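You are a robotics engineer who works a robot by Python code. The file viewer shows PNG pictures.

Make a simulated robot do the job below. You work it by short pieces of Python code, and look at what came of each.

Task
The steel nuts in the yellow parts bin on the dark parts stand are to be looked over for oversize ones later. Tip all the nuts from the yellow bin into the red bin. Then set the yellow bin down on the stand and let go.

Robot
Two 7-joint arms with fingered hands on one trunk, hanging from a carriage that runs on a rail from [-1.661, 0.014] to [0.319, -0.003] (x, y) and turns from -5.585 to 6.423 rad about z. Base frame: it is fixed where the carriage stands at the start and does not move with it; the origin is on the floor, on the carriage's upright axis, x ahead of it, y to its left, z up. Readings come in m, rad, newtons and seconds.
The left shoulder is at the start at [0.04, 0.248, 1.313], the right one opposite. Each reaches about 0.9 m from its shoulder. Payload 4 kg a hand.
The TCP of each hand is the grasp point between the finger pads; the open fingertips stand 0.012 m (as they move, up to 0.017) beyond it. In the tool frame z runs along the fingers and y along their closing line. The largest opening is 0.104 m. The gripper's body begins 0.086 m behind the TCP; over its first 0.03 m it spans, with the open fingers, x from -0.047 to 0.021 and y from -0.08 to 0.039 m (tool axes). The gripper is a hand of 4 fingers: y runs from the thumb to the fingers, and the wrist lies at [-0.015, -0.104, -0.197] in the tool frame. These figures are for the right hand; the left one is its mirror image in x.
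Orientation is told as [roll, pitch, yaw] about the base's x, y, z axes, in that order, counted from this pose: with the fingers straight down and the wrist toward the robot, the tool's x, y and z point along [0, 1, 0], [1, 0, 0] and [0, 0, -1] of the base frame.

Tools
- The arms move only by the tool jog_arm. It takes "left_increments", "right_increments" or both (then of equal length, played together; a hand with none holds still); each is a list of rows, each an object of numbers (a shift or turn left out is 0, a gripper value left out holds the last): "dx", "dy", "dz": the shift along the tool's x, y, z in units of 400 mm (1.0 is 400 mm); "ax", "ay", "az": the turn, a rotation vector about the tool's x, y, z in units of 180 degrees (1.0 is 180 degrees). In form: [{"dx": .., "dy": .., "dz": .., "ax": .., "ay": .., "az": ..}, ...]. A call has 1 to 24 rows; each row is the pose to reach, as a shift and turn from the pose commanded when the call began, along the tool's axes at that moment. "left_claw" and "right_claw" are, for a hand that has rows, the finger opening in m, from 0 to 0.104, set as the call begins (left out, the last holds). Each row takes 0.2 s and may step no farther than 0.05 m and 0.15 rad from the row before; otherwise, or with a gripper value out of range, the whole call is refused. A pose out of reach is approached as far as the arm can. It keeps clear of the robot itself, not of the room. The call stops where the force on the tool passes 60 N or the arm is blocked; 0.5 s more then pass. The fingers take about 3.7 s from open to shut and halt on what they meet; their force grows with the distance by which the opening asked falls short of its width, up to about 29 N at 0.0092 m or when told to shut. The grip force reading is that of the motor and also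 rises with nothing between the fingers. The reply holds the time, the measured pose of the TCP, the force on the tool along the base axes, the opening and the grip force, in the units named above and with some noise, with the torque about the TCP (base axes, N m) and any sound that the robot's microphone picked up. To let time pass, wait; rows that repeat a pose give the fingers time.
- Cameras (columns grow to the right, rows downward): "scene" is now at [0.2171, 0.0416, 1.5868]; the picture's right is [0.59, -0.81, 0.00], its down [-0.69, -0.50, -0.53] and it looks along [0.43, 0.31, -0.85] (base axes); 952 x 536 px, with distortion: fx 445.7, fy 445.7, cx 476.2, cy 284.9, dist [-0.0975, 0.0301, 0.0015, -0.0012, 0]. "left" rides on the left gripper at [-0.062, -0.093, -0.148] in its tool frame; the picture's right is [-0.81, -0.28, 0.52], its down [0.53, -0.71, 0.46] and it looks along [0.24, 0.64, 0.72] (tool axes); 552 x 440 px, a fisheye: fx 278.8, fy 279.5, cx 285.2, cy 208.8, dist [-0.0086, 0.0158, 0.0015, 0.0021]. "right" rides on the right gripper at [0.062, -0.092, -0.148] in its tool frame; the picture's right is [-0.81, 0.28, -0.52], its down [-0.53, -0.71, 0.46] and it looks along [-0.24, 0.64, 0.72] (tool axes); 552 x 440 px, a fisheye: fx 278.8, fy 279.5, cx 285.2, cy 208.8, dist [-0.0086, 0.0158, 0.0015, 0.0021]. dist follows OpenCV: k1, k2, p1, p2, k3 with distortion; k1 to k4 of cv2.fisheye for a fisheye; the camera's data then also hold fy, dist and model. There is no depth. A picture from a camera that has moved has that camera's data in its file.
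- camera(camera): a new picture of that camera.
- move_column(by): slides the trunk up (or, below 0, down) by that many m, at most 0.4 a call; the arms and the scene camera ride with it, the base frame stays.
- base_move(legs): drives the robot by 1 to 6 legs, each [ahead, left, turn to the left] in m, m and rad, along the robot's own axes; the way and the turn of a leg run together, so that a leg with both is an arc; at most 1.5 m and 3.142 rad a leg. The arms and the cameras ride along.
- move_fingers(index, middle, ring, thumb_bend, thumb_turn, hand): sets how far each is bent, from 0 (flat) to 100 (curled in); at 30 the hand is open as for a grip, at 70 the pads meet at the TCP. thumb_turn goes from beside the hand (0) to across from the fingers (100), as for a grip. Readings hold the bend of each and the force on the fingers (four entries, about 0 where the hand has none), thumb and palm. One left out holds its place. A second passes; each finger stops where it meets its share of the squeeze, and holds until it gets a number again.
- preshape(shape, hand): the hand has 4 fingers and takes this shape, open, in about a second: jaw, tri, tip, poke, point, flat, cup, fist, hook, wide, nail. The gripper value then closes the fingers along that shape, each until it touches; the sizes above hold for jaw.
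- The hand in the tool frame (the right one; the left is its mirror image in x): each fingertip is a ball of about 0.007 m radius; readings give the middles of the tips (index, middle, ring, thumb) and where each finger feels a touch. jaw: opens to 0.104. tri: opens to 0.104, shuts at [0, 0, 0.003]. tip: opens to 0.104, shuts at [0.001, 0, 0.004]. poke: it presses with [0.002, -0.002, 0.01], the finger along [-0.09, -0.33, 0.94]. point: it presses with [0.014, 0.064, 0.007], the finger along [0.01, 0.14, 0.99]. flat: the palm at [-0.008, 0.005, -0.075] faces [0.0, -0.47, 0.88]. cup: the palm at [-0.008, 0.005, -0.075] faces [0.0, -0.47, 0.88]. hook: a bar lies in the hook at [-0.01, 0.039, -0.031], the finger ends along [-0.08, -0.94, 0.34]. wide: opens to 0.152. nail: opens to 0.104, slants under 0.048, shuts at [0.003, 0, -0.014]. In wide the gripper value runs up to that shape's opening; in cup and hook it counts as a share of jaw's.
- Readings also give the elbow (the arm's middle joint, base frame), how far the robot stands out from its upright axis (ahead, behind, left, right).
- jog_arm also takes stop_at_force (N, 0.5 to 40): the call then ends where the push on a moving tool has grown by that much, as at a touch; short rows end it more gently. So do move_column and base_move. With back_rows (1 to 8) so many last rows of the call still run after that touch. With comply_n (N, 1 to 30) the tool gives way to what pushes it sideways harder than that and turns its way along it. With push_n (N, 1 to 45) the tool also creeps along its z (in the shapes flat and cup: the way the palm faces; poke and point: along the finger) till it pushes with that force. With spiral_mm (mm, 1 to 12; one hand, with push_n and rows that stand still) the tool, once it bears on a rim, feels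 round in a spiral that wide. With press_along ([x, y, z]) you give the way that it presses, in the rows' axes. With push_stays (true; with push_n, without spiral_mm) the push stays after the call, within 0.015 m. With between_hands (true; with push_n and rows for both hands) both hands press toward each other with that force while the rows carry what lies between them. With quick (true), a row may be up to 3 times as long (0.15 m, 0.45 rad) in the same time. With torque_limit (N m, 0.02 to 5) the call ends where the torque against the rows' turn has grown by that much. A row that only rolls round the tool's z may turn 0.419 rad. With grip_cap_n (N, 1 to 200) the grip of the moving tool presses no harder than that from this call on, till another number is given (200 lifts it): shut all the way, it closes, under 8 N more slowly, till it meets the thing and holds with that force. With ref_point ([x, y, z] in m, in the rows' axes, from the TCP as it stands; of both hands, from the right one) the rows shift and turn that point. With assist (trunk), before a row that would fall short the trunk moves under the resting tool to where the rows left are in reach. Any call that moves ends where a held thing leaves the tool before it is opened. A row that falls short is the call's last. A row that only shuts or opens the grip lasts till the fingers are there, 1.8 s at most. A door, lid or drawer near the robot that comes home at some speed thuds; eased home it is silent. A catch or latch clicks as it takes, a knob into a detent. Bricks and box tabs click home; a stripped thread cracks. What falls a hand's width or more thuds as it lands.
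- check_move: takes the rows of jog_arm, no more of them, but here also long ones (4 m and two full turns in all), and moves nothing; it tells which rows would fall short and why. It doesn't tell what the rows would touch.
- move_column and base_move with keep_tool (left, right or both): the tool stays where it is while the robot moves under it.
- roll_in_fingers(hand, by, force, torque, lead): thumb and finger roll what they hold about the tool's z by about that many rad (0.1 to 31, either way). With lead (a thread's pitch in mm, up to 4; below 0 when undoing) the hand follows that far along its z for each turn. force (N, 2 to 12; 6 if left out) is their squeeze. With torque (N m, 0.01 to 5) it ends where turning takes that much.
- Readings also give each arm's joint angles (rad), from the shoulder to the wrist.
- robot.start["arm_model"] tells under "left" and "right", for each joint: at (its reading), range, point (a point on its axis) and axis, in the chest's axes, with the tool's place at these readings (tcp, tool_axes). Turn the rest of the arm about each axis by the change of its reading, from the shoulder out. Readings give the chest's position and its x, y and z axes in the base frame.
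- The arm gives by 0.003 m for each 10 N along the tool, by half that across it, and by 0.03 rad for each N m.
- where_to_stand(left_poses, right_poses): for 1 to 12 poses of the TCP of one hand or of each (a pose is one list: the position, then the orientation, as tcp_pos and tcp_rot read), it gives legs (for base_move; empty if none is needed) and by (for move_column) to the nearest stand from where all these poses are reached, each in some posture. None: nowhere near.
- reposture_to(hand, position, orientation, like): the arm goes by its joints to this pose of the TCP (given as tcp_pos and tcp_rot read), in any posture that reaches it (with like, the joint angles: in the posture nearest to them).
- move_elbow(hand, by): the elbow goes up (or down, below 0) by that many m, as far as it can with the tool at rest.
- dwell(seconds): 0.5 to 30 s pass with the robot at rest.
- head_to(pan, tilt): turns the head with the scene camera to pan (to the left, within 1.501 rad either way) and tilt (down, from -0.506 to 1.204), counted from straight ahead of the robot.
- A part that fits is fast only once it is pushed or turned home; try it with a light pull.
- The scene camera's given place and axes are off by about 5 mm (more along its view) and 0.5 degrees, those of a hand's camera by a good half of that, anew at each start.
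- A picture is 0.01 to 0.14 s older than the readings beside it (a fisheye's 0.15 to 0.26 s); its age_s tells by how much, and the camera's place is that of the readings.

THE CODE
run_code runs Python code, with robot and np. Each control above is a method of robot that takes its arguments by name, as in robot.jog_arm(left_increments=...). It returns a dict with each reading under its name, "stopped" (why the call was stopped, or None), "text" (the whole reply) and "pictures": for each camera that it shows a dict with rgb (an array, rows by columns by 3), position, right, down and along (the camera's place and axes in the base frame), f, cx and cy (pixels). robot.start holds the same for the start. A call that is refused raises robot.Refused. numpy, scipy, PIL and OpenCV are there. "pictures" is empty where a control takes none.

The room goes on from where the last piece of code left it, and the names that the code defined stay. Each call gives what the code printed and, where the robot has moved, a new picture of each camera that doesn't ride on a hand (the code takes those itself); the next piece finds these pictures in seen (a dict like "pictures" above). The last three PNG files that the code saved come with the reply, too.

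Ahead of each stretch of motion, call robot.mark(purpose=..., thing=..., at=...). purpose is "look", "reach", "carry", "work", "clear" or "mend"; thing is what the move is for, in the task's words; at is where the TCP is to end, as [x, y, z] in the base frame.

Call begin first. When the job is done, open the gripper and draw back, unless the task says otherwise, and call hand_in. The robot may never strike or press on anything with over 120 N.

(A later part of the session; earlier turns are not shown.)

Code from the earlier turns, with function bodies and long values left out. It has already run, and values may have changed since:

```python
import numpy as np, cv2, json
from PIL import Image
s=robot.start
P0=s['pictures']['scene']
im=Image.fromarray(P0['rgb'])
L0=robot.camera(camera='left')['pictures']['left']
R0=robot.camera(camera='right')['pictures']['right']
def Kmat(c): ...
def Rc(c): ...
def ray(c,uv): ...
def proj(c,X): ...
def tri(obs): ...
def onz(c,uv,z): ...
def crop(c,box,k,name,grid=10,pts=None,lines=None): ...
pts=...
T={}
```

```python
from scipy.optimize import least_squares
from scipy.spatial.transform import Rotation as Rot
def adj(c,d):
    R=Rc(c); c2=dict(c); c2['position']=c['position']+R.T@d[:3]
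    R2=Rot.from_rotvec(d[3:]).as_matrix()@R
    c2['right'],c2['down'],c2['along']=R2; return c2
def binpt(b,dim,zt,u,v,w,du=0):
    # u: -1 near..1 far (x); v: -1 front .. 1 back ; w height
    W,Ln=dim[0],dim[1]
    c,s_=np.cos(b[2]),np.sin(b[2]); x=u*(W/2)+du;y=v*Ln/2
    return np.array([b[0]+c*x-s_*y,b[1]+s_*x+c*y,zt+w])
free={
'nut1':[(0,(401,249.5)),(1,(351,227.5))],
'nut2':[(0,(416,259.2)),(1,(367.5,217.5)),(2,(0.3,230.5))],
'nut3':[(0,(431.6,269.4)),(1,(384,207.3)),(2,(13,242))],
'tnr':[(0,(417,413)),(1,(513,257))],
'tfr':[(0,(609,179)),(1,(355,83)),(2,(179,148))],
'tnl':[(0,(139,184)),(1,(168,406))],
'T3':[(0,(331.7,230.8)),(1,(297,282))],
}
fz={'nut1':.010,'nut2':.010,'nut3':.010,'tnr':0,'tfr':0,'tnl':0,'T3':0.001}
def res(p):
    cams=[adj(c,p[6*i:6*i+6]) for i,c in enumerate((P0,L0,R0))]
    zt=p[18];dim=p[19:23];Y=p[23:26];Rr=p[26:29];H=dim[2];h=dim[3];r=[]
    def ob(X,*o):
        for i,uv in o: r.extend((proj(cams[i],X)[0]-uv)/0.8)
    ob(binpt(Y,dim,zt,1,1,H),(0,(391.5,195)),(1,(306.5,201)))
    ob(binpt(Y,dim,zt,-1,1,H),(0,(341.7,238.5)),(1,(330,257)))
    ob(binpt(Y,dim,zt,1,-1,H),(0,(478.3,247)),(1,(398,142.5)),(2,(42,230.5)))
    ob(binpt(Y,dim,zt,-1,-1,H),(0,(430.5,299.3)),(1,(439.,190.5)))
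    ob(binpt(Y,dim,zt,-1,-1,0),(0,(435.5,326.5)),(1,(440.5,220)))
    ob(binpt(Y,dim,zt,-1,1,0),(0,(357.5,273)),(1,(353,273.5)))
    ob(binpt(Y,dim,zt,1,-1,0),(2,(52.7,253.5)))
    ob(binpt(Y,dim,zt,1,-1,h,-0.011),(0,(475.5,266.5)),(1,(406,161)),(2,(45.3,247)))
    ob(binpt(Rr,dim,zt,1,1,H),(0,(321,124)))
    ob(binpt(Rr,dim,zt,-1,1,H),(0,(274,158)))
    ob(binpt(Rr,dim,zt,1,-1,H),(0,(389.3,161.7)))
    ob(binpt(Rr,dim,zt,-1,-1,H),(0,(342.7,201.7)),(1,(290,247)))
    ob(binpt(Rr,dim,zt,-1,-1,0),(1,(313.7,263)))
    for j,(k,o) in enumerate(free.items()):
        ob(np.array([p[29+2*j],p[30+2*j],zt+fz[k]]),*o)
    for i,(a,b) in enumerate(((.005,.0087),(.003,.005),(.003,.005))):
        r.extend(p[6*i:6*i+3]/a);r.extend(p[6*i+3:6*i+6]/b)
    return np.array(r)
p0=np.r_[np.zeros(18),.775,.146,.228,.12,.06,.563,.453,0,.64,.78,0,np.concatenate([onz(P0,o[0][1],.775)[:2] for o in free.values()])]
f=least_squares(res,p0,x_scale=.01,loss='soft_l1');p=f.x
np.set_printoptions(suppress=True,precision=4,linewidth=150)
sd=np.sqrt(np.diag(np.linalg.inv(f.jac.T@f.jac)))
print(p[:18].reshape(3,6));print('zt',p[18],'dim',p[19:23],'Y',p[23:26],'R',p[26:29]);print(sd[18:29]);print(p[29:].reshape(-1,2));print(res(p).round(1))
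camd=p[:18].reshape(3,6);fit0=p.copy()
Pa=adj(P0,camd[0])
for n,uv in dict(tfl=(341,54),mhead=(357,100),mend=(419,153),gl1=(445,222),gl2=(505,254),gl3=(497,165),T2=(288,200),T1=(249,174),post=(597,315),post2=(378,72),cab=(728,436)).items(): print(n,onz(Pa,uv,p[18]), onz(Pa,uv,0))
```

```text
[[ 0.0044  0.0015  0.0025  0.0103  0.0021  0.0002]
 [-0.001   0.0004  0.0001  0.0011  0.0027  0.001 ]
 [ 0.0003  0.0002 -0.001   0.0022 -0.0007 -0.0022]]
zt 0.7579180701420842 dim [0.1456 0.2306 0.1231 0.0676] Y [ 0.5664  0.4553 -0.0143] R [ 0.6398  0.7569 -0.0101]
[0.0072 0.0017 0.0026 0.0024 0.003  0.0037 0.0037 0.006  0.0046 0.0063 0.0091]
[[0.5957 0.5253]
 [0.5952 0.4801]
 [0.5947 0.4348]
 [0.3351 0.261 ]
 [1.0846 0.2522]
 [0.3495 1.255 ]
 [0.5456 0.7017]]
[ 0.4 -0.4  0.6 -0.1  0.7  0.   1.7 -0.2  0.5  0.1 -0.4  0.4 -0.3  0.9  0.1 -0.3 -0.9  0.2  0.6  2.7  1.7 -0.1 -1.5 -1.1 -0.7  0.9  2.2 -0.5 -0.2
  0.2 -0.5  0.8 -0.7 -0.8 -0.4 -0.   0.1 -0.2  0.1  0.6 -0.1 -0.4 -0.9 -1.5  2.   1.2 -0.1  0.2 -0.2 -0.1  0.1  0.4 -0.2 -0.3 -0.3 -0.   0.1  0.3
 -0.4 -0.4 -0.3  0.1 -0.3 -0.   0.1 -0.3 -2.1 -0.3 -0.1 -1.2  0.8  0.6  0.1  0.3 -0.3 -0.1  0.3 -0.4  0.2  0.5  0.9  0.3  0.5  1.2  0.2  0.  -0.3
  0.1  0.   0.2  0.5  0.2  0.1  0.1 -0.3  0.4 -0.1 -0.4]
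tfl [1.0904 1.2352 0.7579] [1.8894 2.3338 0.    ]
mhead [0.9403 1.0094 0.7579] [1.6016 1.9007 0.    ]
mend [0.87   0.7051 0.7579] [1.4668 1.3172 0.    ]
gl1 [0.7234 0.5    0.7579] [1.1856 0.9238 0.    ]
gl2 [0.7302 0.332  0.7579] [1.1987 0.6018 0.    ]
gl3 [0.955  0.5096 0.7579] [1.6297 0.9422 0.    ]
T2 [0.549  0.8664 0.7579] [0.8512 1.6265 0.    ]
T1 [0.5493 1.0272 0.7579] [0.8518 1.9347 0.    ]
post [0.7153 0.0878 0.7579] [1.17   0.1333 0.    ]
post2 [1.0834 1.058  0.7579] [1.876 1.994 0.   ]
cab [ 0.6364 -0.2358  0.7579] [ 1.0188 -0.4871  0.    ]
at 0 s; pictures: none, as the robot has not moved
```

```python
R0t=np.array([[0,1,0],[1,0,0],[0,0,-1.]]).T
def Rtool(rpy): return Rot.from_euler('xyz',rpy).as_matrix()@R0t
def rv(v): return Rot.from_rotvec(v).as_matrix()
def rows(base,poses):
    p0,Rb=base;out=[]
    for p_,R in poses:
        d=Rb.T@(p_-p0)/0.4;a=Rot.from_matrix(Rb.T@R).as_rotvec()/np.pi
        out.append(dict(dx=float(d[0]),dy=float(d[1]),dz=float(d[2]),ax=float(a[0]),ay=float(a[1]),az=float(a[2])))
    return out
AM=s['arm_model']['left']
def fk(q,chest=np.array([0.0004,0.0005,1.3116])):
    R=np.eye(3);t=np.zeros(3);pts=[]
    for i in range(7):
        a=np.array(AM['axis'][i]);a=a/np.linalg.norm(a);c=np.array(AM['point'][i])
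        pts.append(R@c+t+chest)
        Ri=rv(a*(q[i]-AM['at'][i])); t=t+R@(c-Ri@c); R=R@Ri
    return R@np.array(AM['tcp'])+t+chest,R@np.array(AM['tool_axes']).T,np.array(pts)
lo,hi=np.array(AM['range']).T
def ik(p_,R,q0):
    def r(q):
        a,B,_=fk(q);return np.r_[(a-p_)*10,Rot.from_matrix(B.T@R).as_rotvec()*2,(q-q0)*.02,(q-(lo+hi)/2)*.004]
    f=least_squares(r,np.clip(q0,lo+1e-3,hi-1e-3),bounds=(lo,hi));return f.x,np.linalg.norm(f.fun[:6])
zt=0.76;W,Ln,H,hl=0.146,0.230,0.123,0.066
D=np.radians
# bin frame: origin bottom centre, x far, y back, z up
gp=np.array([-W/2,0,H-0.06]);gR=R0t.copy()
spout=np.array([W/2-0.008,-Ln/2,hl])
def binR(th,rho,psi): return rv([0,0,D(psi)])@rv(np.array([np.cos(D(rho)),np.sin(D(rho)),0])*D(th))
def tool_from(spw,Rb): return spw+Rb@(gp-spout),Rb@gR
cmd=(np.array(s['left_tcp_pos']),Rtool([0,0,0]))
Yc=np.array([.5664,.4553,zt])
for rho,psiE in((25,-25),(30,-20),(20,-30)):
    key=[(Yc+gp+[0,0,.11],gR),(Yc+gp,gR),(Yc+gp+[0,0,.15],gR)]
    for th,fr,sp in((15,.3,(.64,.55,.93)),(35,.7,(.64,.70,.96)),(60,1,(.64,.77,.95)),(90,1,(.645,.80,.92)),(110,1,(.645,.80,.91)),(130,1,(.645,.80,.91)),(145,1,(.645,.80,.92))):
        key.append(tool_from(np.array(sp),binR(th,rho,psiE*fr)))
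    q=np.array(AM['at']);print('rho',rho)
    for p_,R in key:
        q,e=ik(p_,R,q);P=fk(q)[2];print(p_.round(3),q.round(2),round(e,3),'elb',P[3].round(2),'wr',P[5].round(2),'cam',(p_+R@[-.062,-.093,-.148]).round(2))
    print(robot.check_move(left_increments=rows(cmd,key))['text'])
```

```text
rho 25
[0.493 0.455 0.933] [-0.09  0.62  0.25  1.87  0.67 -1.22 -0.02] 0.0 elb [0.05 0.44 1.05] wr [0.39 0.47 1.13] cam [0.4  0.39 1.08]
[0.493 0.455 0.823] [-0.11  0.54  0.16  1.64  0.62 -0.96 -0.12] 0.0 elb [0.04 0.42 1.03] wr [0.39 0.47 1.02] cam [0.4  0.39 0.97]
[0.493 0.455 0.973] [-0.07  0.68  0.27  1.93  0.72 -1.3   0.03] 0.0 elb [0.05 0.46 1.06] wr [0.39 0.47 1.17] cam [0.4  0.39 1.12]
[0.52  0.677 0.969] [ 0.24  0.9   0.21  1.26  0.87 -1.19 -0.59] 0.0 elb [0.12 0.51 1.13] wr [0.43 0.66 1.17] cam [0.43 0.59 1.11]
[0.547 0.824 1.051] [ 0.88  0.95 -0.06  0.66  0.69 -1.09 -1.18] 0.001 elb [0.21 0.51 1.21] wr [0.47 0.75 1.25] cam [0.45 0.71 1.16]
[0.564 0.854 1.089] [ 0.73  1.   -0.13  0.87  0.52 -0.88 -1.2 ] 0.0 elb [0.18 0.52 1.2 ] wr [0.48 0.71 1.24] cam [0.45 0.72 1.15]
[0.569 0.803 1.083] [ 0.38  0.93 -0.13  1.21 -0.25 -0.81 -0.69] 0.0 elb [0.14 0.51 1.14] wr [0.48 0.61 1.14] cam [0.46 0.66 1.07]
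[0.569 0.747 1.064] [ 0.32  0.86 -0.3   1.22 -0.8  -0.92 -0.36] 0.0 elb [0.14 0.49 1.11] wr [0.48 0.54 1.05] cam [0.46 0.61 1.  ]
[0.569 0.698 1.036] [ 0.4   0.76 -0.54  0.99 -1.25 -1.11 -0.12] 0.0 elb [0.16 0.46 1.1 ] wr [0.48 0.51 0.95] cam [0.46 0.6  0.93]
[0.569 0.669 1.016] [ 0.55  0.63 -0.74  0.6  -1.51 -1.27  0.06] 0.001 elb [0.2  0.42 1.09] wr [0.48 0.51 0.89] cam [0.46 0.6  0.88]
every row is in reach
left fingertips at the last pose, as now bent (base frame): [[0.619, 0.694, 1.001], [0.627, 0.683, 1.01], [0.635, 0.668, 1.016], [0.515, 0.649, 1.032]]
rho 30
[0.493 0.455 0.933] [-0.09  0.62  0.25  1.87  0.67 -1.22 -0.02] 0.0 elb [0.05 0.44 1.05] wr [0.39 0.47 1.13] cam [0.4  0.39 1.08]
[0.493 0.455 0.823] [-0.11  0.54  0.16  1.64  0.62 -0.96 -0.12] 0.0 elb [0.04 0.42 1.03] wr [0.39 0.47 1.02] cam [0.4  0.39 0.97]
[0.493 0.455 0.973] [-0.07  0.68  0.27  1.93  0.72 -1.3   0.03] 0.0 elb [0.05 0.46 1.06] wr [0.39 0.47 1.17] cam [0.4  0.39 1.12]
[0.517 0.674 0.971] [ 0.25  0.91  0.2   1.27  0.85 -1.22 -0.54] 0.0 elb [0.12 0.51 1.13] wr [0.44 0.65 1.18] cam [0.43 0.59 1.11]
[0.542 0.817 1.054] [ 0.9   0.94 -0.09  0.67  0.61 -1.15 -1.07] 0.001 elb [0.21 0.51 1.22] wr [0.48 0.74 1.25] cam [0.46 0.7  1.17]
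[0.564 0.845 1.095] [ 0.87  0.95 -0.25  0.79  0.36 -1.   -1.06] 0.0 elb [0.21 0.51 1.21] wr [0.51 0.69 1.25] cam [0.48 0.7  1.16]
[0.583 0.792 1.089] [ 0.68  0.91 -0.44  1.03 -0.23 -1.02 -0.65] 0.0 elb [0.19 0.5  1.17] wr [0.54 0.58 1.15] cam [0.5  0.63 1.08]
[0.593 0.735 1.069] [ 0.66  0.81 -0.63  0.98 -0.65 -1.14 -0.44] 0.0 elb [0.21 0.47 1.14] wr [0.55 0.52 1.06] cam [0.51 0.58 1.01]
[0.602 0.685 1.041] [ 0.75  0.62 -0.87  0.63 -1.01 -1.25 -0.23] 0.001 elb [0.24 0.42 1.12] wr [0.55 0.48 0.96] cam [0.51 0.56 0.94]
[0.608 0.655 1.019] [ 0.84  0.42 -1.04  0.18 -1.18 -1.29 -0.04] 0.142 elb [0.28 0.36 1.12] wr [0.54 0.47 0.91] cam [0.51 0.56 0.89]
left hand would fall short: row 10 (row 10: the arm is stretched; short by 0.02 m and 0.14 rad; the last pose is in reach with the trunk moved by -0.15 m; with assist the robot looks for a place from which the rows are in reach)
left fingertips at the last pose, as now bent (base frame): [[0.649, 0.692, 1.002], [0.66, 0.683, 1.011], [0.672, 0.67, 1.016], [0.562, 0.623, 1.038]]
rho 20
[0.493 0.455 0.933] [-0.09  0.62  0.25  1.87  0.67 -1.22 -0.02] 0.0 elb [0.05 0.44 1.05] wr [0.39 0.47 1.13] cam [0.4  0.39 1.08]
[0.493 0.455 0.823] [-0.11  0.54  0.16  1.64  0.62 -0.96 -0.12] 0.0 elb [0.04 0.42 1.03] wr [0.39 0.47 1.02] cam [0.4  0.39 0.97]
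[0.493 0.455 0.973] [-0.07  0.68  0.27  1.93  0.72 -1.3   0.03] 0.0 elb [0.05 0.46 1.06] wr [0.39 0.47 1.17] cam [0.4  0.39 1.12]
[0.523 0.681 0.967] [ 0.24  0.9   0.22  1.25  0.89 -1.17 -0.64] 0.0 elb [0.12 0.51 1.13] wr [0.43 0.66 1.17] cam [0.43 0.6  1.1 ]
[0.552 0.83  1.047] [ 0.89  0.95 -0.02  0.6   0.76 -1.04 -1.33] 0.001 elb [0.21 0.51 1.22] wr [0.46 0.76 1.24] cam [0.44 0.73 1.15]
[0.565 0.865 1.083] [ 0.65  1.   -0.01  0.84  0.72 -0.78 -1.45] 0.0 elb [0.17 0.52 1.19] wr [0.45 0.74 1.22] cam [0.43 0.74 1.13]
[0.557 0.819 1.075] [ 0.26  0.67  0.38  1.25 -0.11 -0.5  -1.25] 0.001 elb [0.13 0.46 1.08] wr [0.43 0.64 1.13] cam [0.42 0.69 1.05]
[0.547 0.766 1.057] [ 0.34  0.22  0.74  1.3  -0.56 -0.05 -1.57] 0.001 elb [0.17 0.34 1.02] wr [0.42 0.58 1.04] cam [0.42 0.66 0.98]
[0.539 0.72  1.031] [ 0.42  0.08  0.95  1.1  -0.54  0.53 -2.01] 0.0 elb [0.19 0.3  1.03] wr [0.42 0.56 0.94] cam [0.42 0.64 0.92]
[0.534 0.692 1.012] [ 0.47  0.17  0.99  0.76 -0.5   0.97 -2.25] 0.001 elb [0.2  0.33 1.04] wr [0.42 0.56 0.88] cam [0.42 0.65 0.88]
every row is in reach
left fingertips at the last pose, as now bent (base frame): [[0.59, 0.705, 0.999], [0.595, 0.691, 1.009], [0.599, 0.675, 1.015], [0.477, 0.686, 1.025]]
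at 0 s; pictures: scene
```

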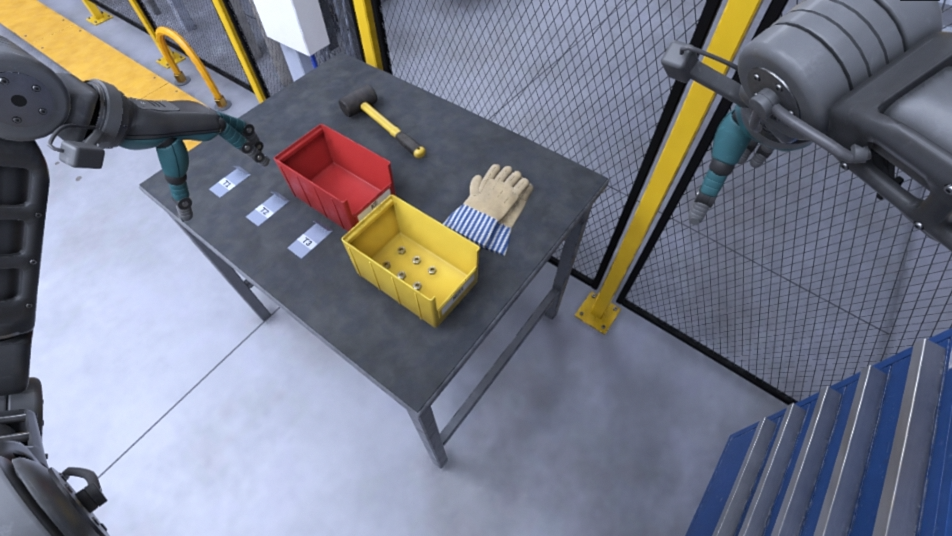

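```python
from scipy.interpolate import CubicSpline, PchipInterpolator
def show(r):
    print('stopped:',r['stopped'])
    for k,v in r.items():
        if k.startswith('left') or k in('time_s','chest position') or 'sound' in k or 'heard' in k: print(' ',k,v)
def meas(r): return np.array(r['left_tcp_pos']),Rtool(r['left_tcp_rot'])
def go(poses,**kw):
    global cmd,last
    r=robot.jog_arm(left_increments=rows(cmd,poses),**kw);last=r
    cmd=poses[-1] if not r['stopped'] else meas(r)
    return r
def ease(n): t=np.arange(1,n+1)/n; return .5*t+.5*(3*t**2-2*t**3)
def bez(P,t):
    P=[np.array(x,float) for x in P]
    while len(P)>1: P=[(1-t)*a+t*b for a,b in zip(P,P[1:])]
    return P[0]
def slerp(A,B,t): return A@rv(Rot.from_matrix(A.T@B).as_rotvec()*t)
Rg=Rtool([0,0,-.012]);pre=np.array([.4935,.457,.925])
robot.mark(purpose='reach',thing='yellow bin',at=[.4935,.457,.823])
a=cmd[0]
r=go([(bez([a,[.49,.46,1.08],pre],t),slerp(cmd[1],Rg,t)) for t in ease(10)],left_claw=0.045)
print(r['text']);print(r['pictures'].keys())
L1=robot.camera(camera='left')['pictures']['left'];P1=robot.camera(camera='scene')['pictures']['scene']
def binlines(c,R,dim=(0.1456,0.2306,0.123,0.066)):
    w,l,H_,h=dim;f=lambda x,y,z:c+R@np.array([x,y,z]);w/=2;l/=2
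    top=[(-w+.011,-l,h),(-w+.011,-l,H_),(-w,-l,H_),(-w,l,H_),(w,l,H_),(w,-l,H_),(w-.011,-l,H_),(w-.011,-l,h),(-w+.011,-l,h)]
    bot=[(-w,-l,0),(-w,l,0),(w,l,0),(w,-l,0),(-w,-l,0)]
    o=[(f(*a),f(*b)) for a,b in zip(top,top[1:])]+[(f(*a),f(*b)) for a,b in zip(bot,bot[1:])]+[(f(*a),f(a[0],a[1],H_)) for a in bot[:4]]
    return o
ln=binlines(np.array([.5664,.4553,.758]),rv([0,0,-.0143]))+binlines(np.array([.6398,.7569,.758]),rv([0,0,-.01]))
crop(adj(L1,camd[1]),(0,0,552,440),2,'a.png',grid=0,lines=ln)
crop(L1,(220,90,552,440),4,'b.png',grid=20)
crop(P1,(240,110,500,340),5,'c.png',grid=20)
```

```text
time_s: 2.5
left_tcp_pos: [0.4939, 0.4559, 0.9255]
left_tcp_rot: [-0.002, -0.002, -0.011]
left_ft_force: [0.2, 0.4, -0.9]
left_torque: [-0.01, 0.01, 0.04]
left_opening: 0.0447
left_grip_force: 0.1
left_shape: jaw
left_bend: [53.0, 53.0, 52.0, 53.0, 100.0]
left_finger forces: [0.0, 0.0, 0.0, 0.0, 0.1, 0.1]
left_fingertips: [[-0.0071, 0.0297, 0.0038], [0.0112, 0.0301, 0.0031], [0.0272, 0.0301, 0.0003], [-0.0002, -0.03, 0.0035]]
left_joint angles: [-0.164, 0.909, 0.091, 1.85, 0.806, -1.011, 0.183]
left_elbow: [0.0385, 0.506, 1.1134]
right_tcp_pos: [0.6438, 0.033, 1.2463]
right_tcp_rot: [0.001, 0.0, 0.0]
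right_ft_force: [-0.2, -0.5, 0.1]
right_torque: [-0.02, 0.04, -0.01]
right_opening: 0.1039
right_grip_force: 0.0
right_shape: jaw
right_bend: [30.0, 30.0, 30.0, 30.0, 97.0]
right_finger forces: [0.0, 0.0, 0.0, 0.0, 0.1, 0.1]
right_fingertips: [[0.0064, 0.0574, 0.0031], [-0.0115, 0.059, 0.0036], [-0.0277, 0.0589, -0.0002], [0.0006, -0.0582, 0.0019]]
right_joint angles: [2.0, 0.168, -1.819, 1.274, -1.7, 1.241, -1.988]
right_elbow: [0.3368, -0.2731, 1.4405]
left joints allow a turn about the tool's z of: [3.142, -3.84]
trunk travel left (down, up): [-0.435, 0.328]
robot x, y, heading: [0.0012, -0.0014, -0.001]
stands out: [0.719, 0.094, 0.581, 0.348]
chest position: [0.0004, 0.0005, 1.3111]
chest axes: [[1.0, 0.0, 0.0], [0.0, 1.0, 0.0], [0.0, 0.0, 1.0]]
head pan, tilt: [0.63, 1.012]
dict_keys([])
at 2 s; pictures: scene, a.png, b.png, c.png
```

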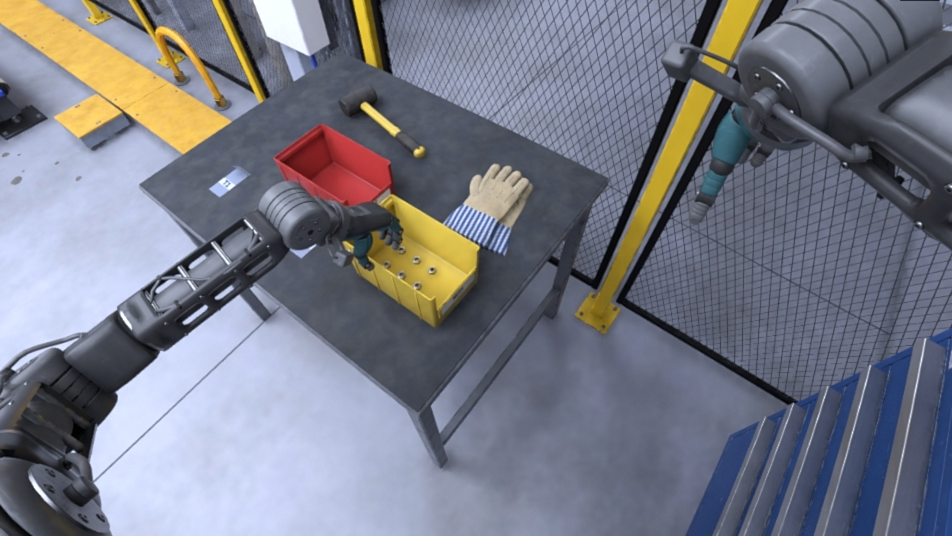

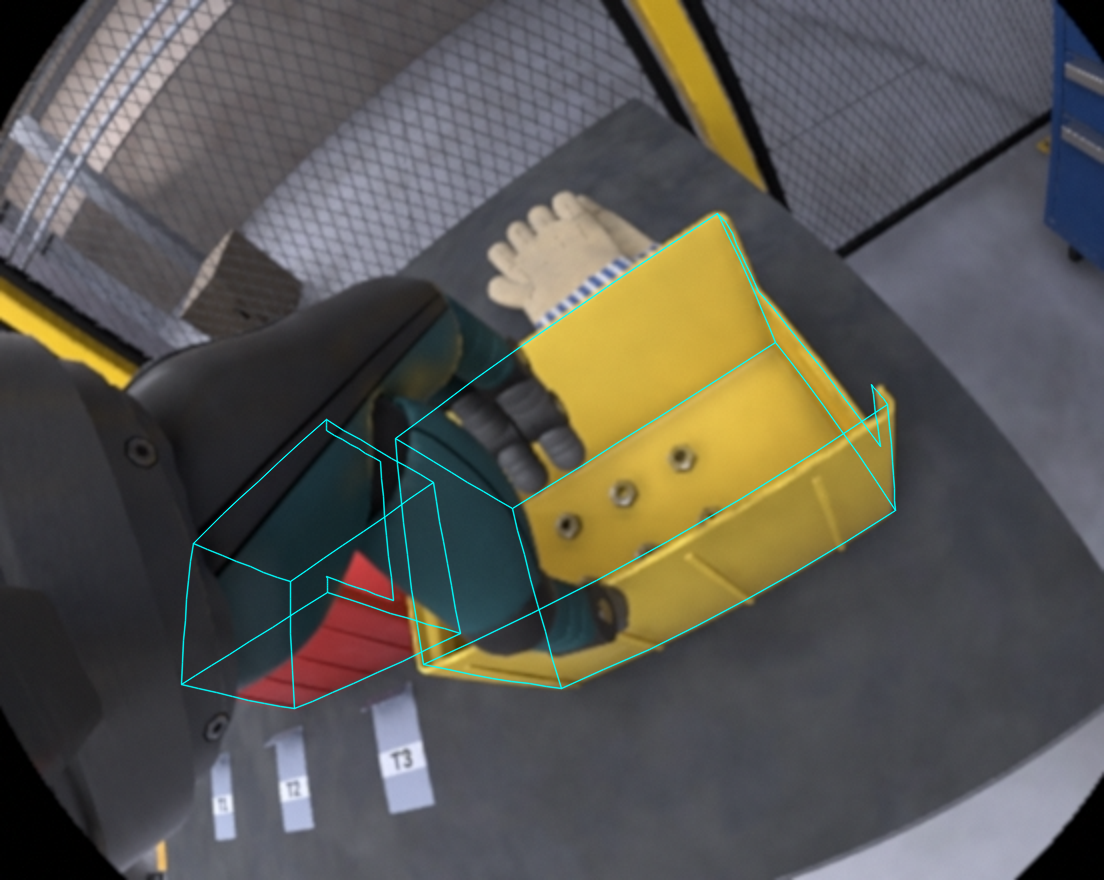

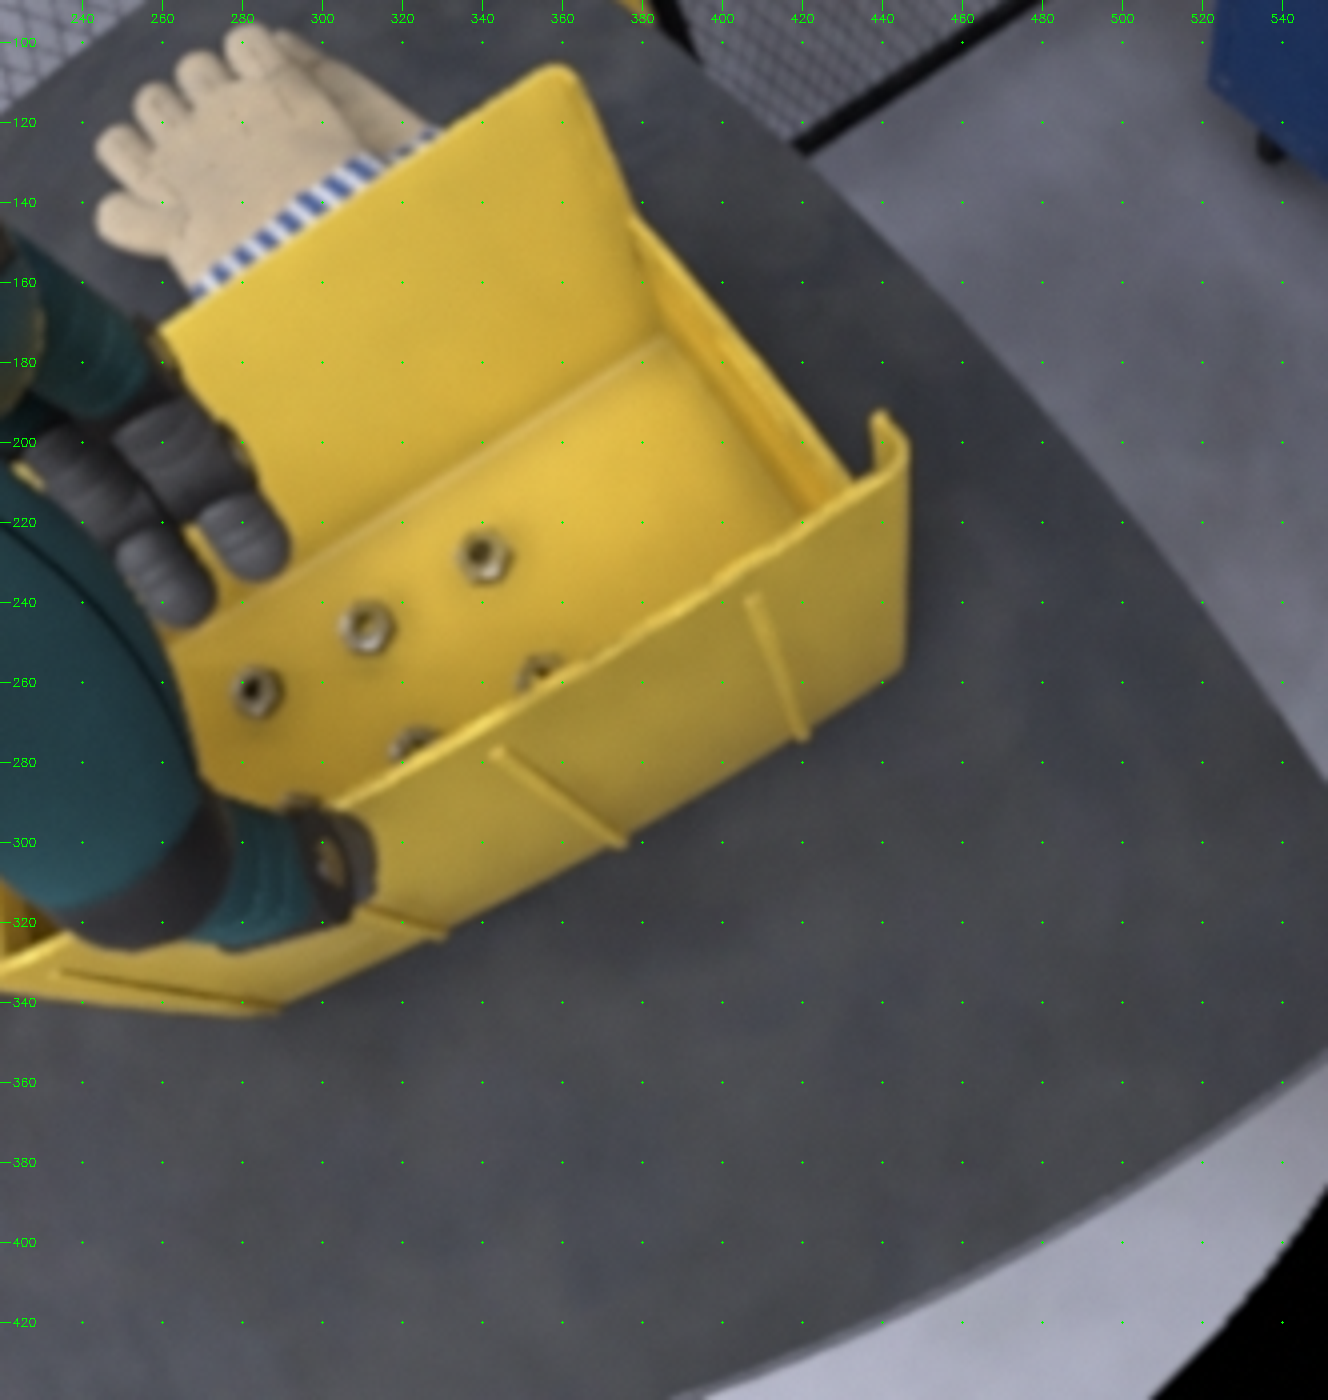

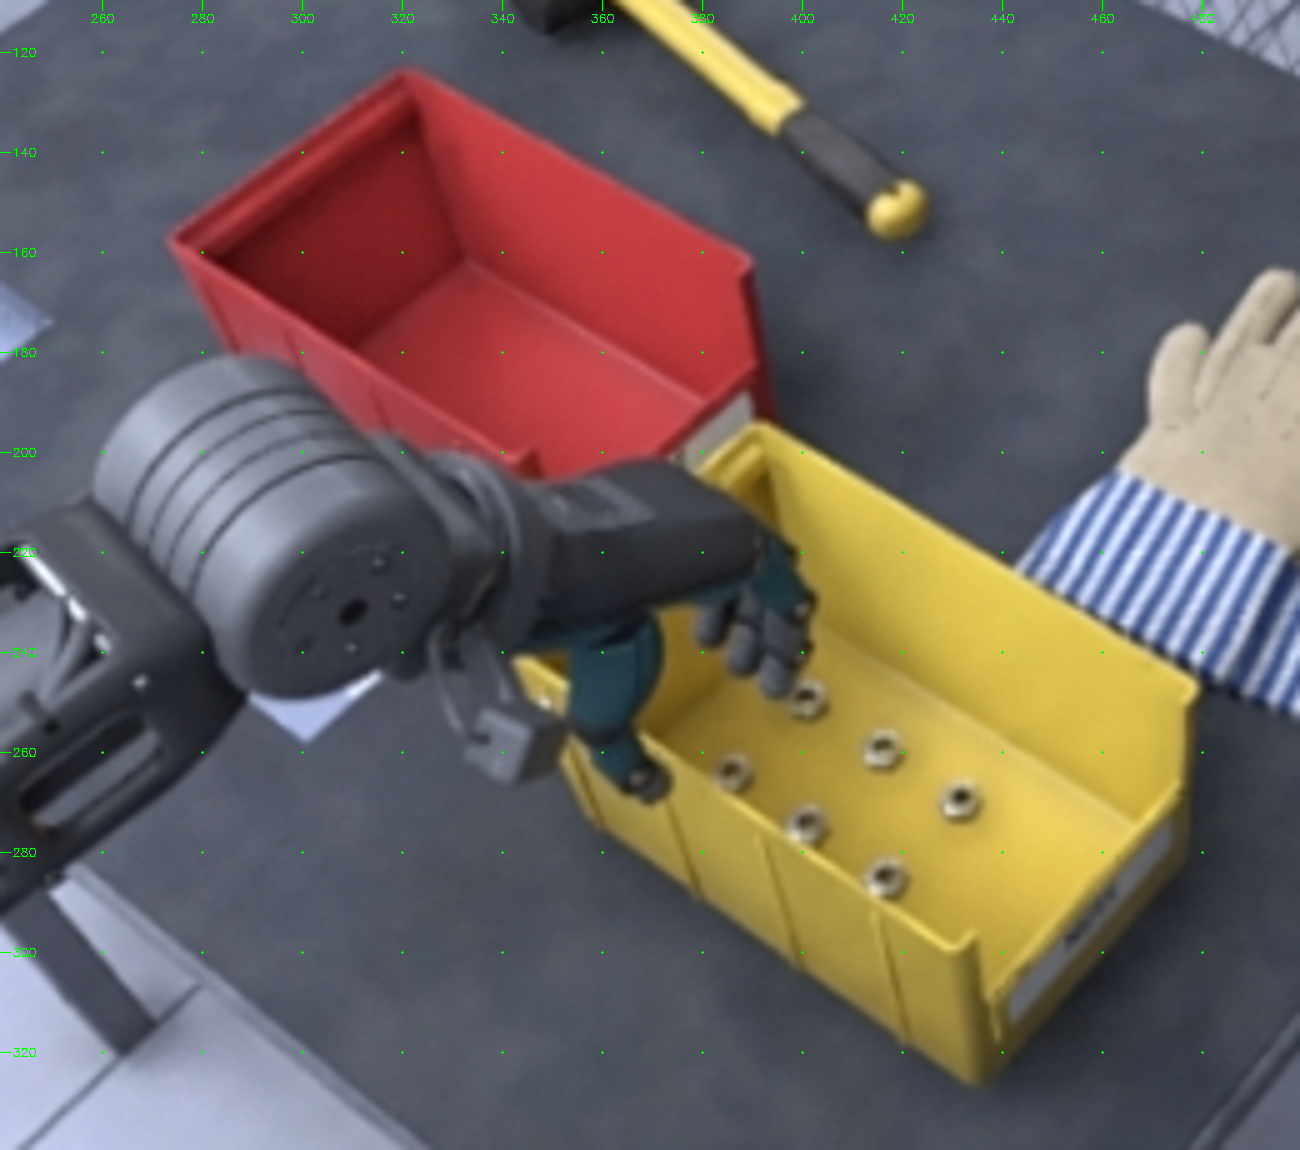

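```python
free2={k:list(v) for k,v in free.items()}
free2['nut1'].append((3,(283,261.8)));free2['nut2'].append((3,(311,245.5)));free2['nut3'].append((3,(340.3,228)))
free2['tfr'].append((3,(317.5,48)));free2['T3'].append((3,(206.5,346)))
def res2(p):
    cams=[adj(c,p[6*i:6*i+6]) for i,c in enumerate((P0,L0,R0))]+[adj(L1,p[6:12]+p[-6:])]
    zt=p[18];dim=p[19:23];Y=p[23:26];Rr=p[26:29];H=dim[2];h=dim[3];r=[];db=dim-p[-7]
    def ob(X,*o):
        for i,uv in o: r.extend((proj(cams[i],X)[0]-uv)/0.8)
    ob(binpt(Y,dim,zt,1,1,H),(0,(391.5,195)),(1,(306.5,201)))
    ob(binpt(Y,dim,zt,-1,1,H),(0,(341.7,238.5)),(1,(330,257)),(3,(210,335)))
    ob(binpt(Y,dim,zt,1,-1,H),(0,(478.3,247)),(1,(398,142.5)),(2,(42,230.5)),(3,(359.5,106)))
    ob(binpt(Y,dim,zt,-1,-1,H),(0,(430.5,299.3)),(1,(439.,190.5)),(3,(445.5,203.5)))
    ob(binpt(Y,db,zt,-1,-1,0),(0,(435.5,326.5)),(1,(440.5,220)),(3,(445,255.5)))
    ob(binpt(Y,db,zt,-1,1,0),(0,(357.5,273)),(1,(353,273.5)),(3,(282,343)))
    ob(binpt(Y,db,zt,1,-1,0),(2,(52.7,253.5)))
    ob(binpt(Y,dim,zt,1,-1,h,-0.011),(0,(475.5,266.5)),(1,(406,161)),(2,(45.3,247)),(3,(378,144)))
    ob(binpt(Rr,dim,zt,1,1,H),(0,(321,124)))
    ob(binpt(Rr,dim,zt,-1,1,H),(0,(274,158)))
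    ob(binpt(Rr,dim,zt,1,-1,H),(0,(389.3,161.7)))
    ob(binpt(Rr,dim,zt,-1,-1,H),(0,(342.7,201.7)),(1,(290,247)))
    ob(binpt(Rr,db,zt,-1,-1,0),(1,(313.7,263)))
    ob(binpt(Rr,db,zt,-1,1,0),(3,(147,353.5)))
    for j,(k,o) in enumerate(free2.items()):
        ob(np.array([p[29+2*j],p[30+2*j],zt+fz[k]]),*o)
    for i,(a,b) in enumerate(((.005,.0087),(.003,.005),(.003,.005))):
        r.extend(p[6*i:6*i+3]/a);r.extend(p[6*i+3:6*i+6]/b)
    r.extend(p[-6:-3]/.0007);r.extend(p[-3:]/.002)
    return np.array(r)
f=least_squares(res2,np.r_[fit0,.004,np.zeros(6)],x_scale=.01,loss='soft_l1');p=f.x
sd=np.sqrt(np.diag(np.linalg.inv(f.jac.T@f.jac)))
print(p[:18].reshape(3,6));print('zt',p[18],'dim',p[19:23],'Y',p[23:26],'R',p[26:29],p[-7:]);print(sd[18:29]);print(res2(p).round(1))
camd=p[:18].reshape(3,6);fit1=p.copy()
print('near wall mid',binpt(p[23:26],p[19:23],p[18],-1,0,p[21]))
```

```text
[[ 0.0027  0.0025  0.0021  0.0092  0.0006  0.0009]
 [-0.0012 -0.0006  0.0005  0.0013  0.0013  0.0006]
 [-0.0002  0.0005 -0.0014  0.0021  0.0001 -0.0019]]
zt 0.7599495195951346 dim [0.1461 0.2309 0.1233 0.0685] Y [ 0.5647  0.4546 -0.014 ] R [ 0.6383  0.755  -0.0107] [ 0.0063 -0.0001 -0.0002  0.0001 -0.0007 -0.0001 -0.0009]
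[0.0041 0.0012 0.0016 0.0014 0.0018 0.0028 0.0029 0.0048 0.0035 0.0042 0.008 ]
[ 0.1 -0.7  0.2  0.2 -0.1  0.   1.6  0.8  0.3 -0.1  0.6  0.1 -0.2  0.2 -0.2  1.  -1.2  0.1 -0.1  0.1 -0.   0.6  0.3 -0.3  0.   0.9 -0.1  0.  -0.3
 -0.1  0.3 -1.1  0.2 -0.4 -0.8 -0.1  0.2  0.1 -0.1  0.  -0.3  0.5 -0.6 -0.8  0.6 -0.1 -0.3 -0.3 -0.3 -0.3  0.5  0.6 -0.1 -0.2 -0.7 -1.1  0.5  1.
  0.4  0.1  0.3 -0.1 -0.4 -0.4  0.2  0.5  0.3  0.2 -0.3 -0.4  0.1 -0.3  0.1  0.5  0.2  0.2 -0.4 -0.4 -0.1  0.   0.1  0.3 -0.2 -0.2  0.3 -0.2 -3.
 -0.1 -0.7 -1.1  0.7  0.3  0.6 -0.1  0.2  0.1 -0.3  0.2 -0.2  0.9  1.1  1.7 -1.3 -3.6  0.5  0.5  0.4  1.1  0.1  0.1 -0.4 -0.2  0.2  0.3  0.3  0.1
 -0.1  0.2 -0.5  0.4  0.  -0.4 -0.2 -0.3  0.2 -0.3 -0.  -0.4]
near wall mid [0.4916 0.4557 0.8832]
at 2 s; pictures: none, as the robot has not moved
```

```python
g=np.array([.492,.4565,.823]);a=cmd[0]
r=go([(a+(g-a)*t,Rg) for t in np.arange(1,9)/8],left_claw=0.024,stop_at_force=3)
show(r)
L2=robot.camera(camera='left')['pictures']['left'];P2=robot.camera(camera='scene')['pictures']['scene'];R2=robot.camera(camera='right')['pictures']['right']
crop(L2,(0,0,552,440),2,'a.png',grid=0)
crop(P2,(300,180,500,340),6,'c.png',grid=0)
```

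```text
stopped: None
  time_s 6.9
  left_tcp_pos [0.4917, 0.4559, 0.8227]
  left_tcp_rot [-0.002, -0.002, -0.011]
  left_ft_force [0.6, 0.1, -1.3]
  left_torque [-0.01, -0.01, 0.01]
  left_opening 0.0219
  left_grip_force 0.1
  left_shape jaw
  left_bend [61.0, 61.0, 61.0, 62.0, 100.0]
  left_finger forces [0.0, 0.0, 0.1, 0.0, 0.0, 0.1]
  left_fingertips [[-0.0056, 0.0189, 0.0048], [0.0108, 0.0192, 0.0032], [0.0265, 0.0195, -0.0002], [-0.0002, -0.02, 0.0032]]
  left_joint angles [-0.134, 0.792, -0.042, 1.642, 0.724, -0.813, 0.096]
  left_elbow [0.0398, 0.4741, 1.085]
  left joints allow a turn about the tool's z of [2.793, -3.491]
  chest position [-0.0011, 0.0002, 1.3124]
at 7 s; pictures: scene, a.png, c.png
```

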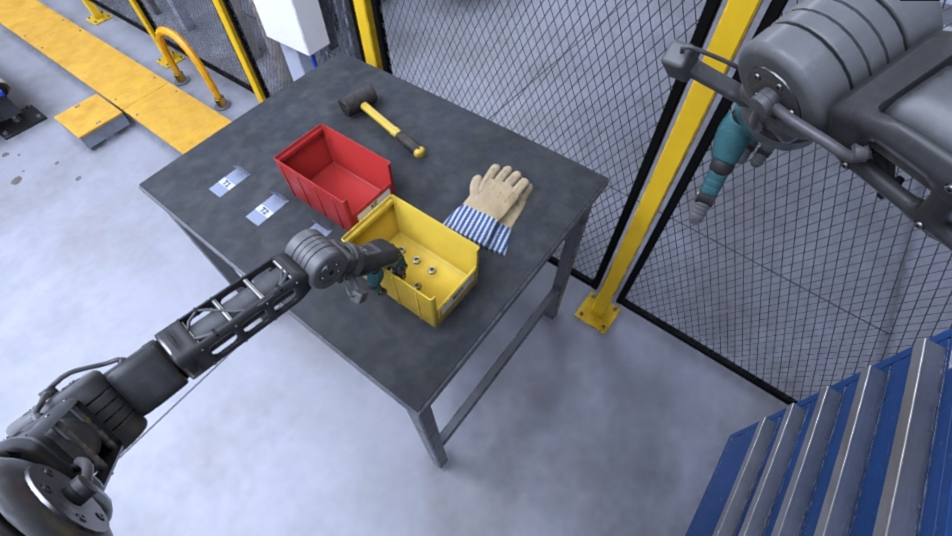

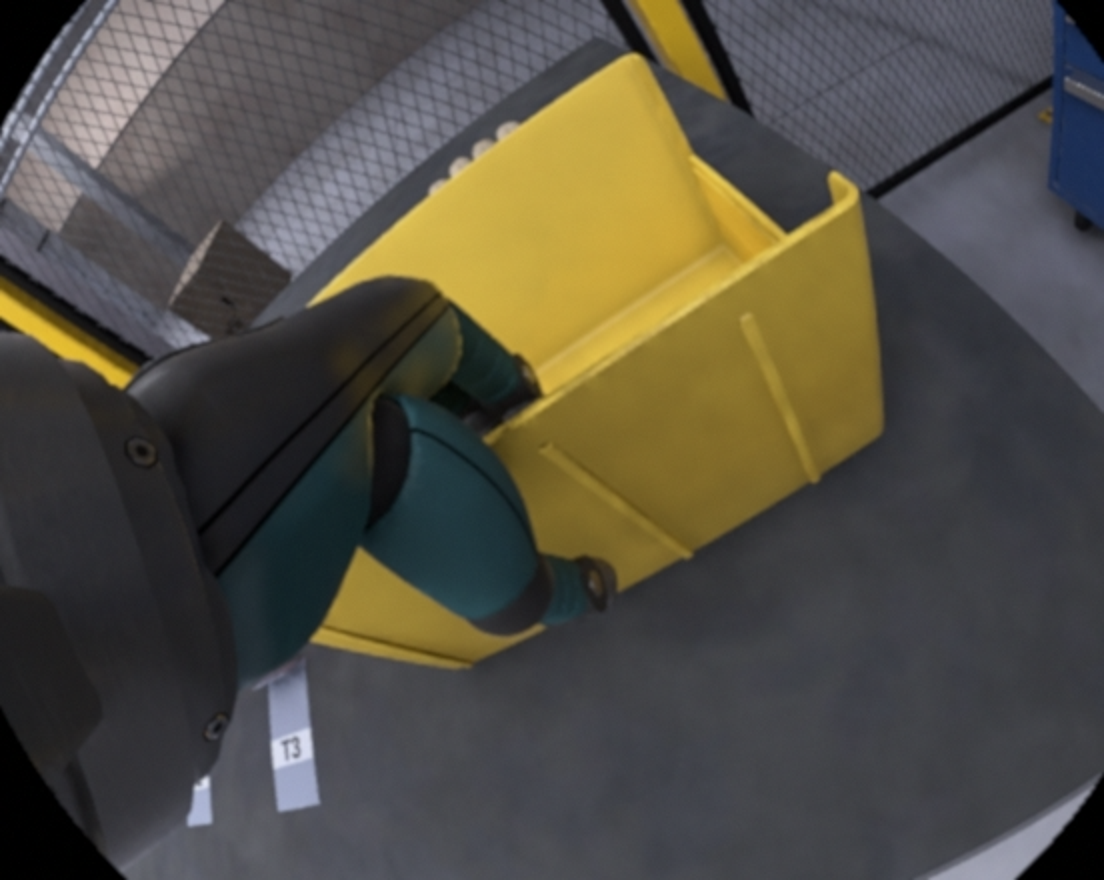

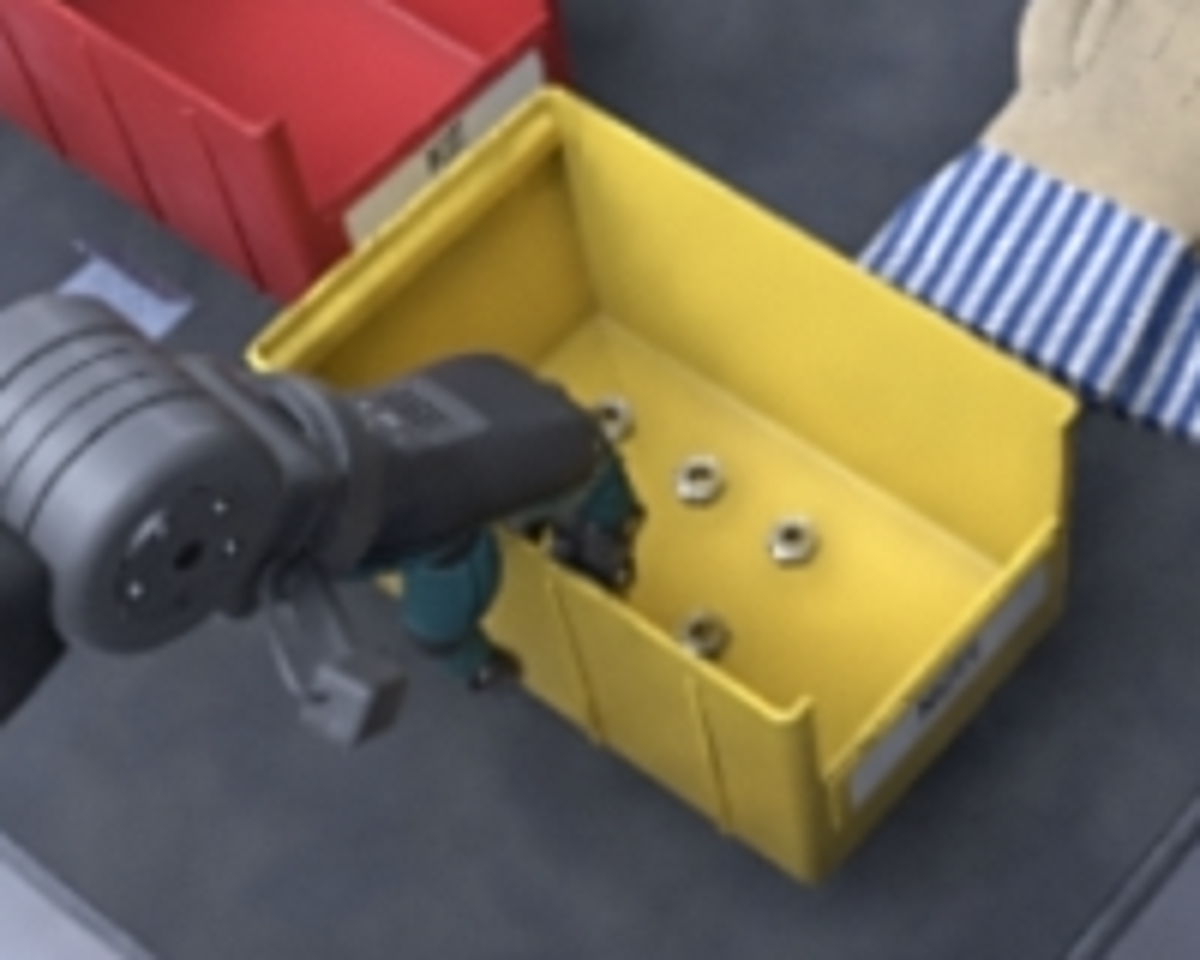

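```python
g=np.array([.493,.4565,.806]);a=cmd[0]
r=go([(a+(g-a)*t,Rg) for t in np.arange(1,8)/7],stop_at_force=2.5)
show(r)
L2=robot.camera(camera='left')['pictures']['left'];P2=robot.camera(camera='scene')['pictures']['scene']
crop(L2,(0,0,552,440),2,'a.png',grid=0)
crop(P2,(300,180,500,340),6,'c.png',grid=0)
```

```text
stopped: None
  time_s 8.7
  left_tcp_pos [0.494, 0.456, 0.8049]
  left_tcp_rot [-0.002, -0.002, -0.009]
  left_ft_force [0.0, 0.7, -0.6]
  left_torque [0.01, 0.0, 0.0]
  left_opening 0.0219
  left_grip_force 0.2
  left_shape jaw
  left_bend [61.0, 61.0, 61.0, 62.0, 100.0]
  left_finger forces [0.0, 0.0, 0.0, 0.0, 0.0, 0.0]
  left_fingertips [[-0.0056, 0.0189, 0.0048], [0.0108, 0.0192, 0.0032], [0.0265, 0.0195, -0.0002], [-0.0002, -0.02, 0.0032]]
  left_joint angles [-0.115, 0.77, -0.066, 1.592, 0.717, -0.778, 0.075]
  left_elbow [0.0421, 0.4744, 1.0765]
  left joints allow a turn about the tool's z of [2.618, -3.491]
  chest position [-0.0011, 0.0002, 1.3124]
at 9 s; pictures: scene, a.png, c.png
```

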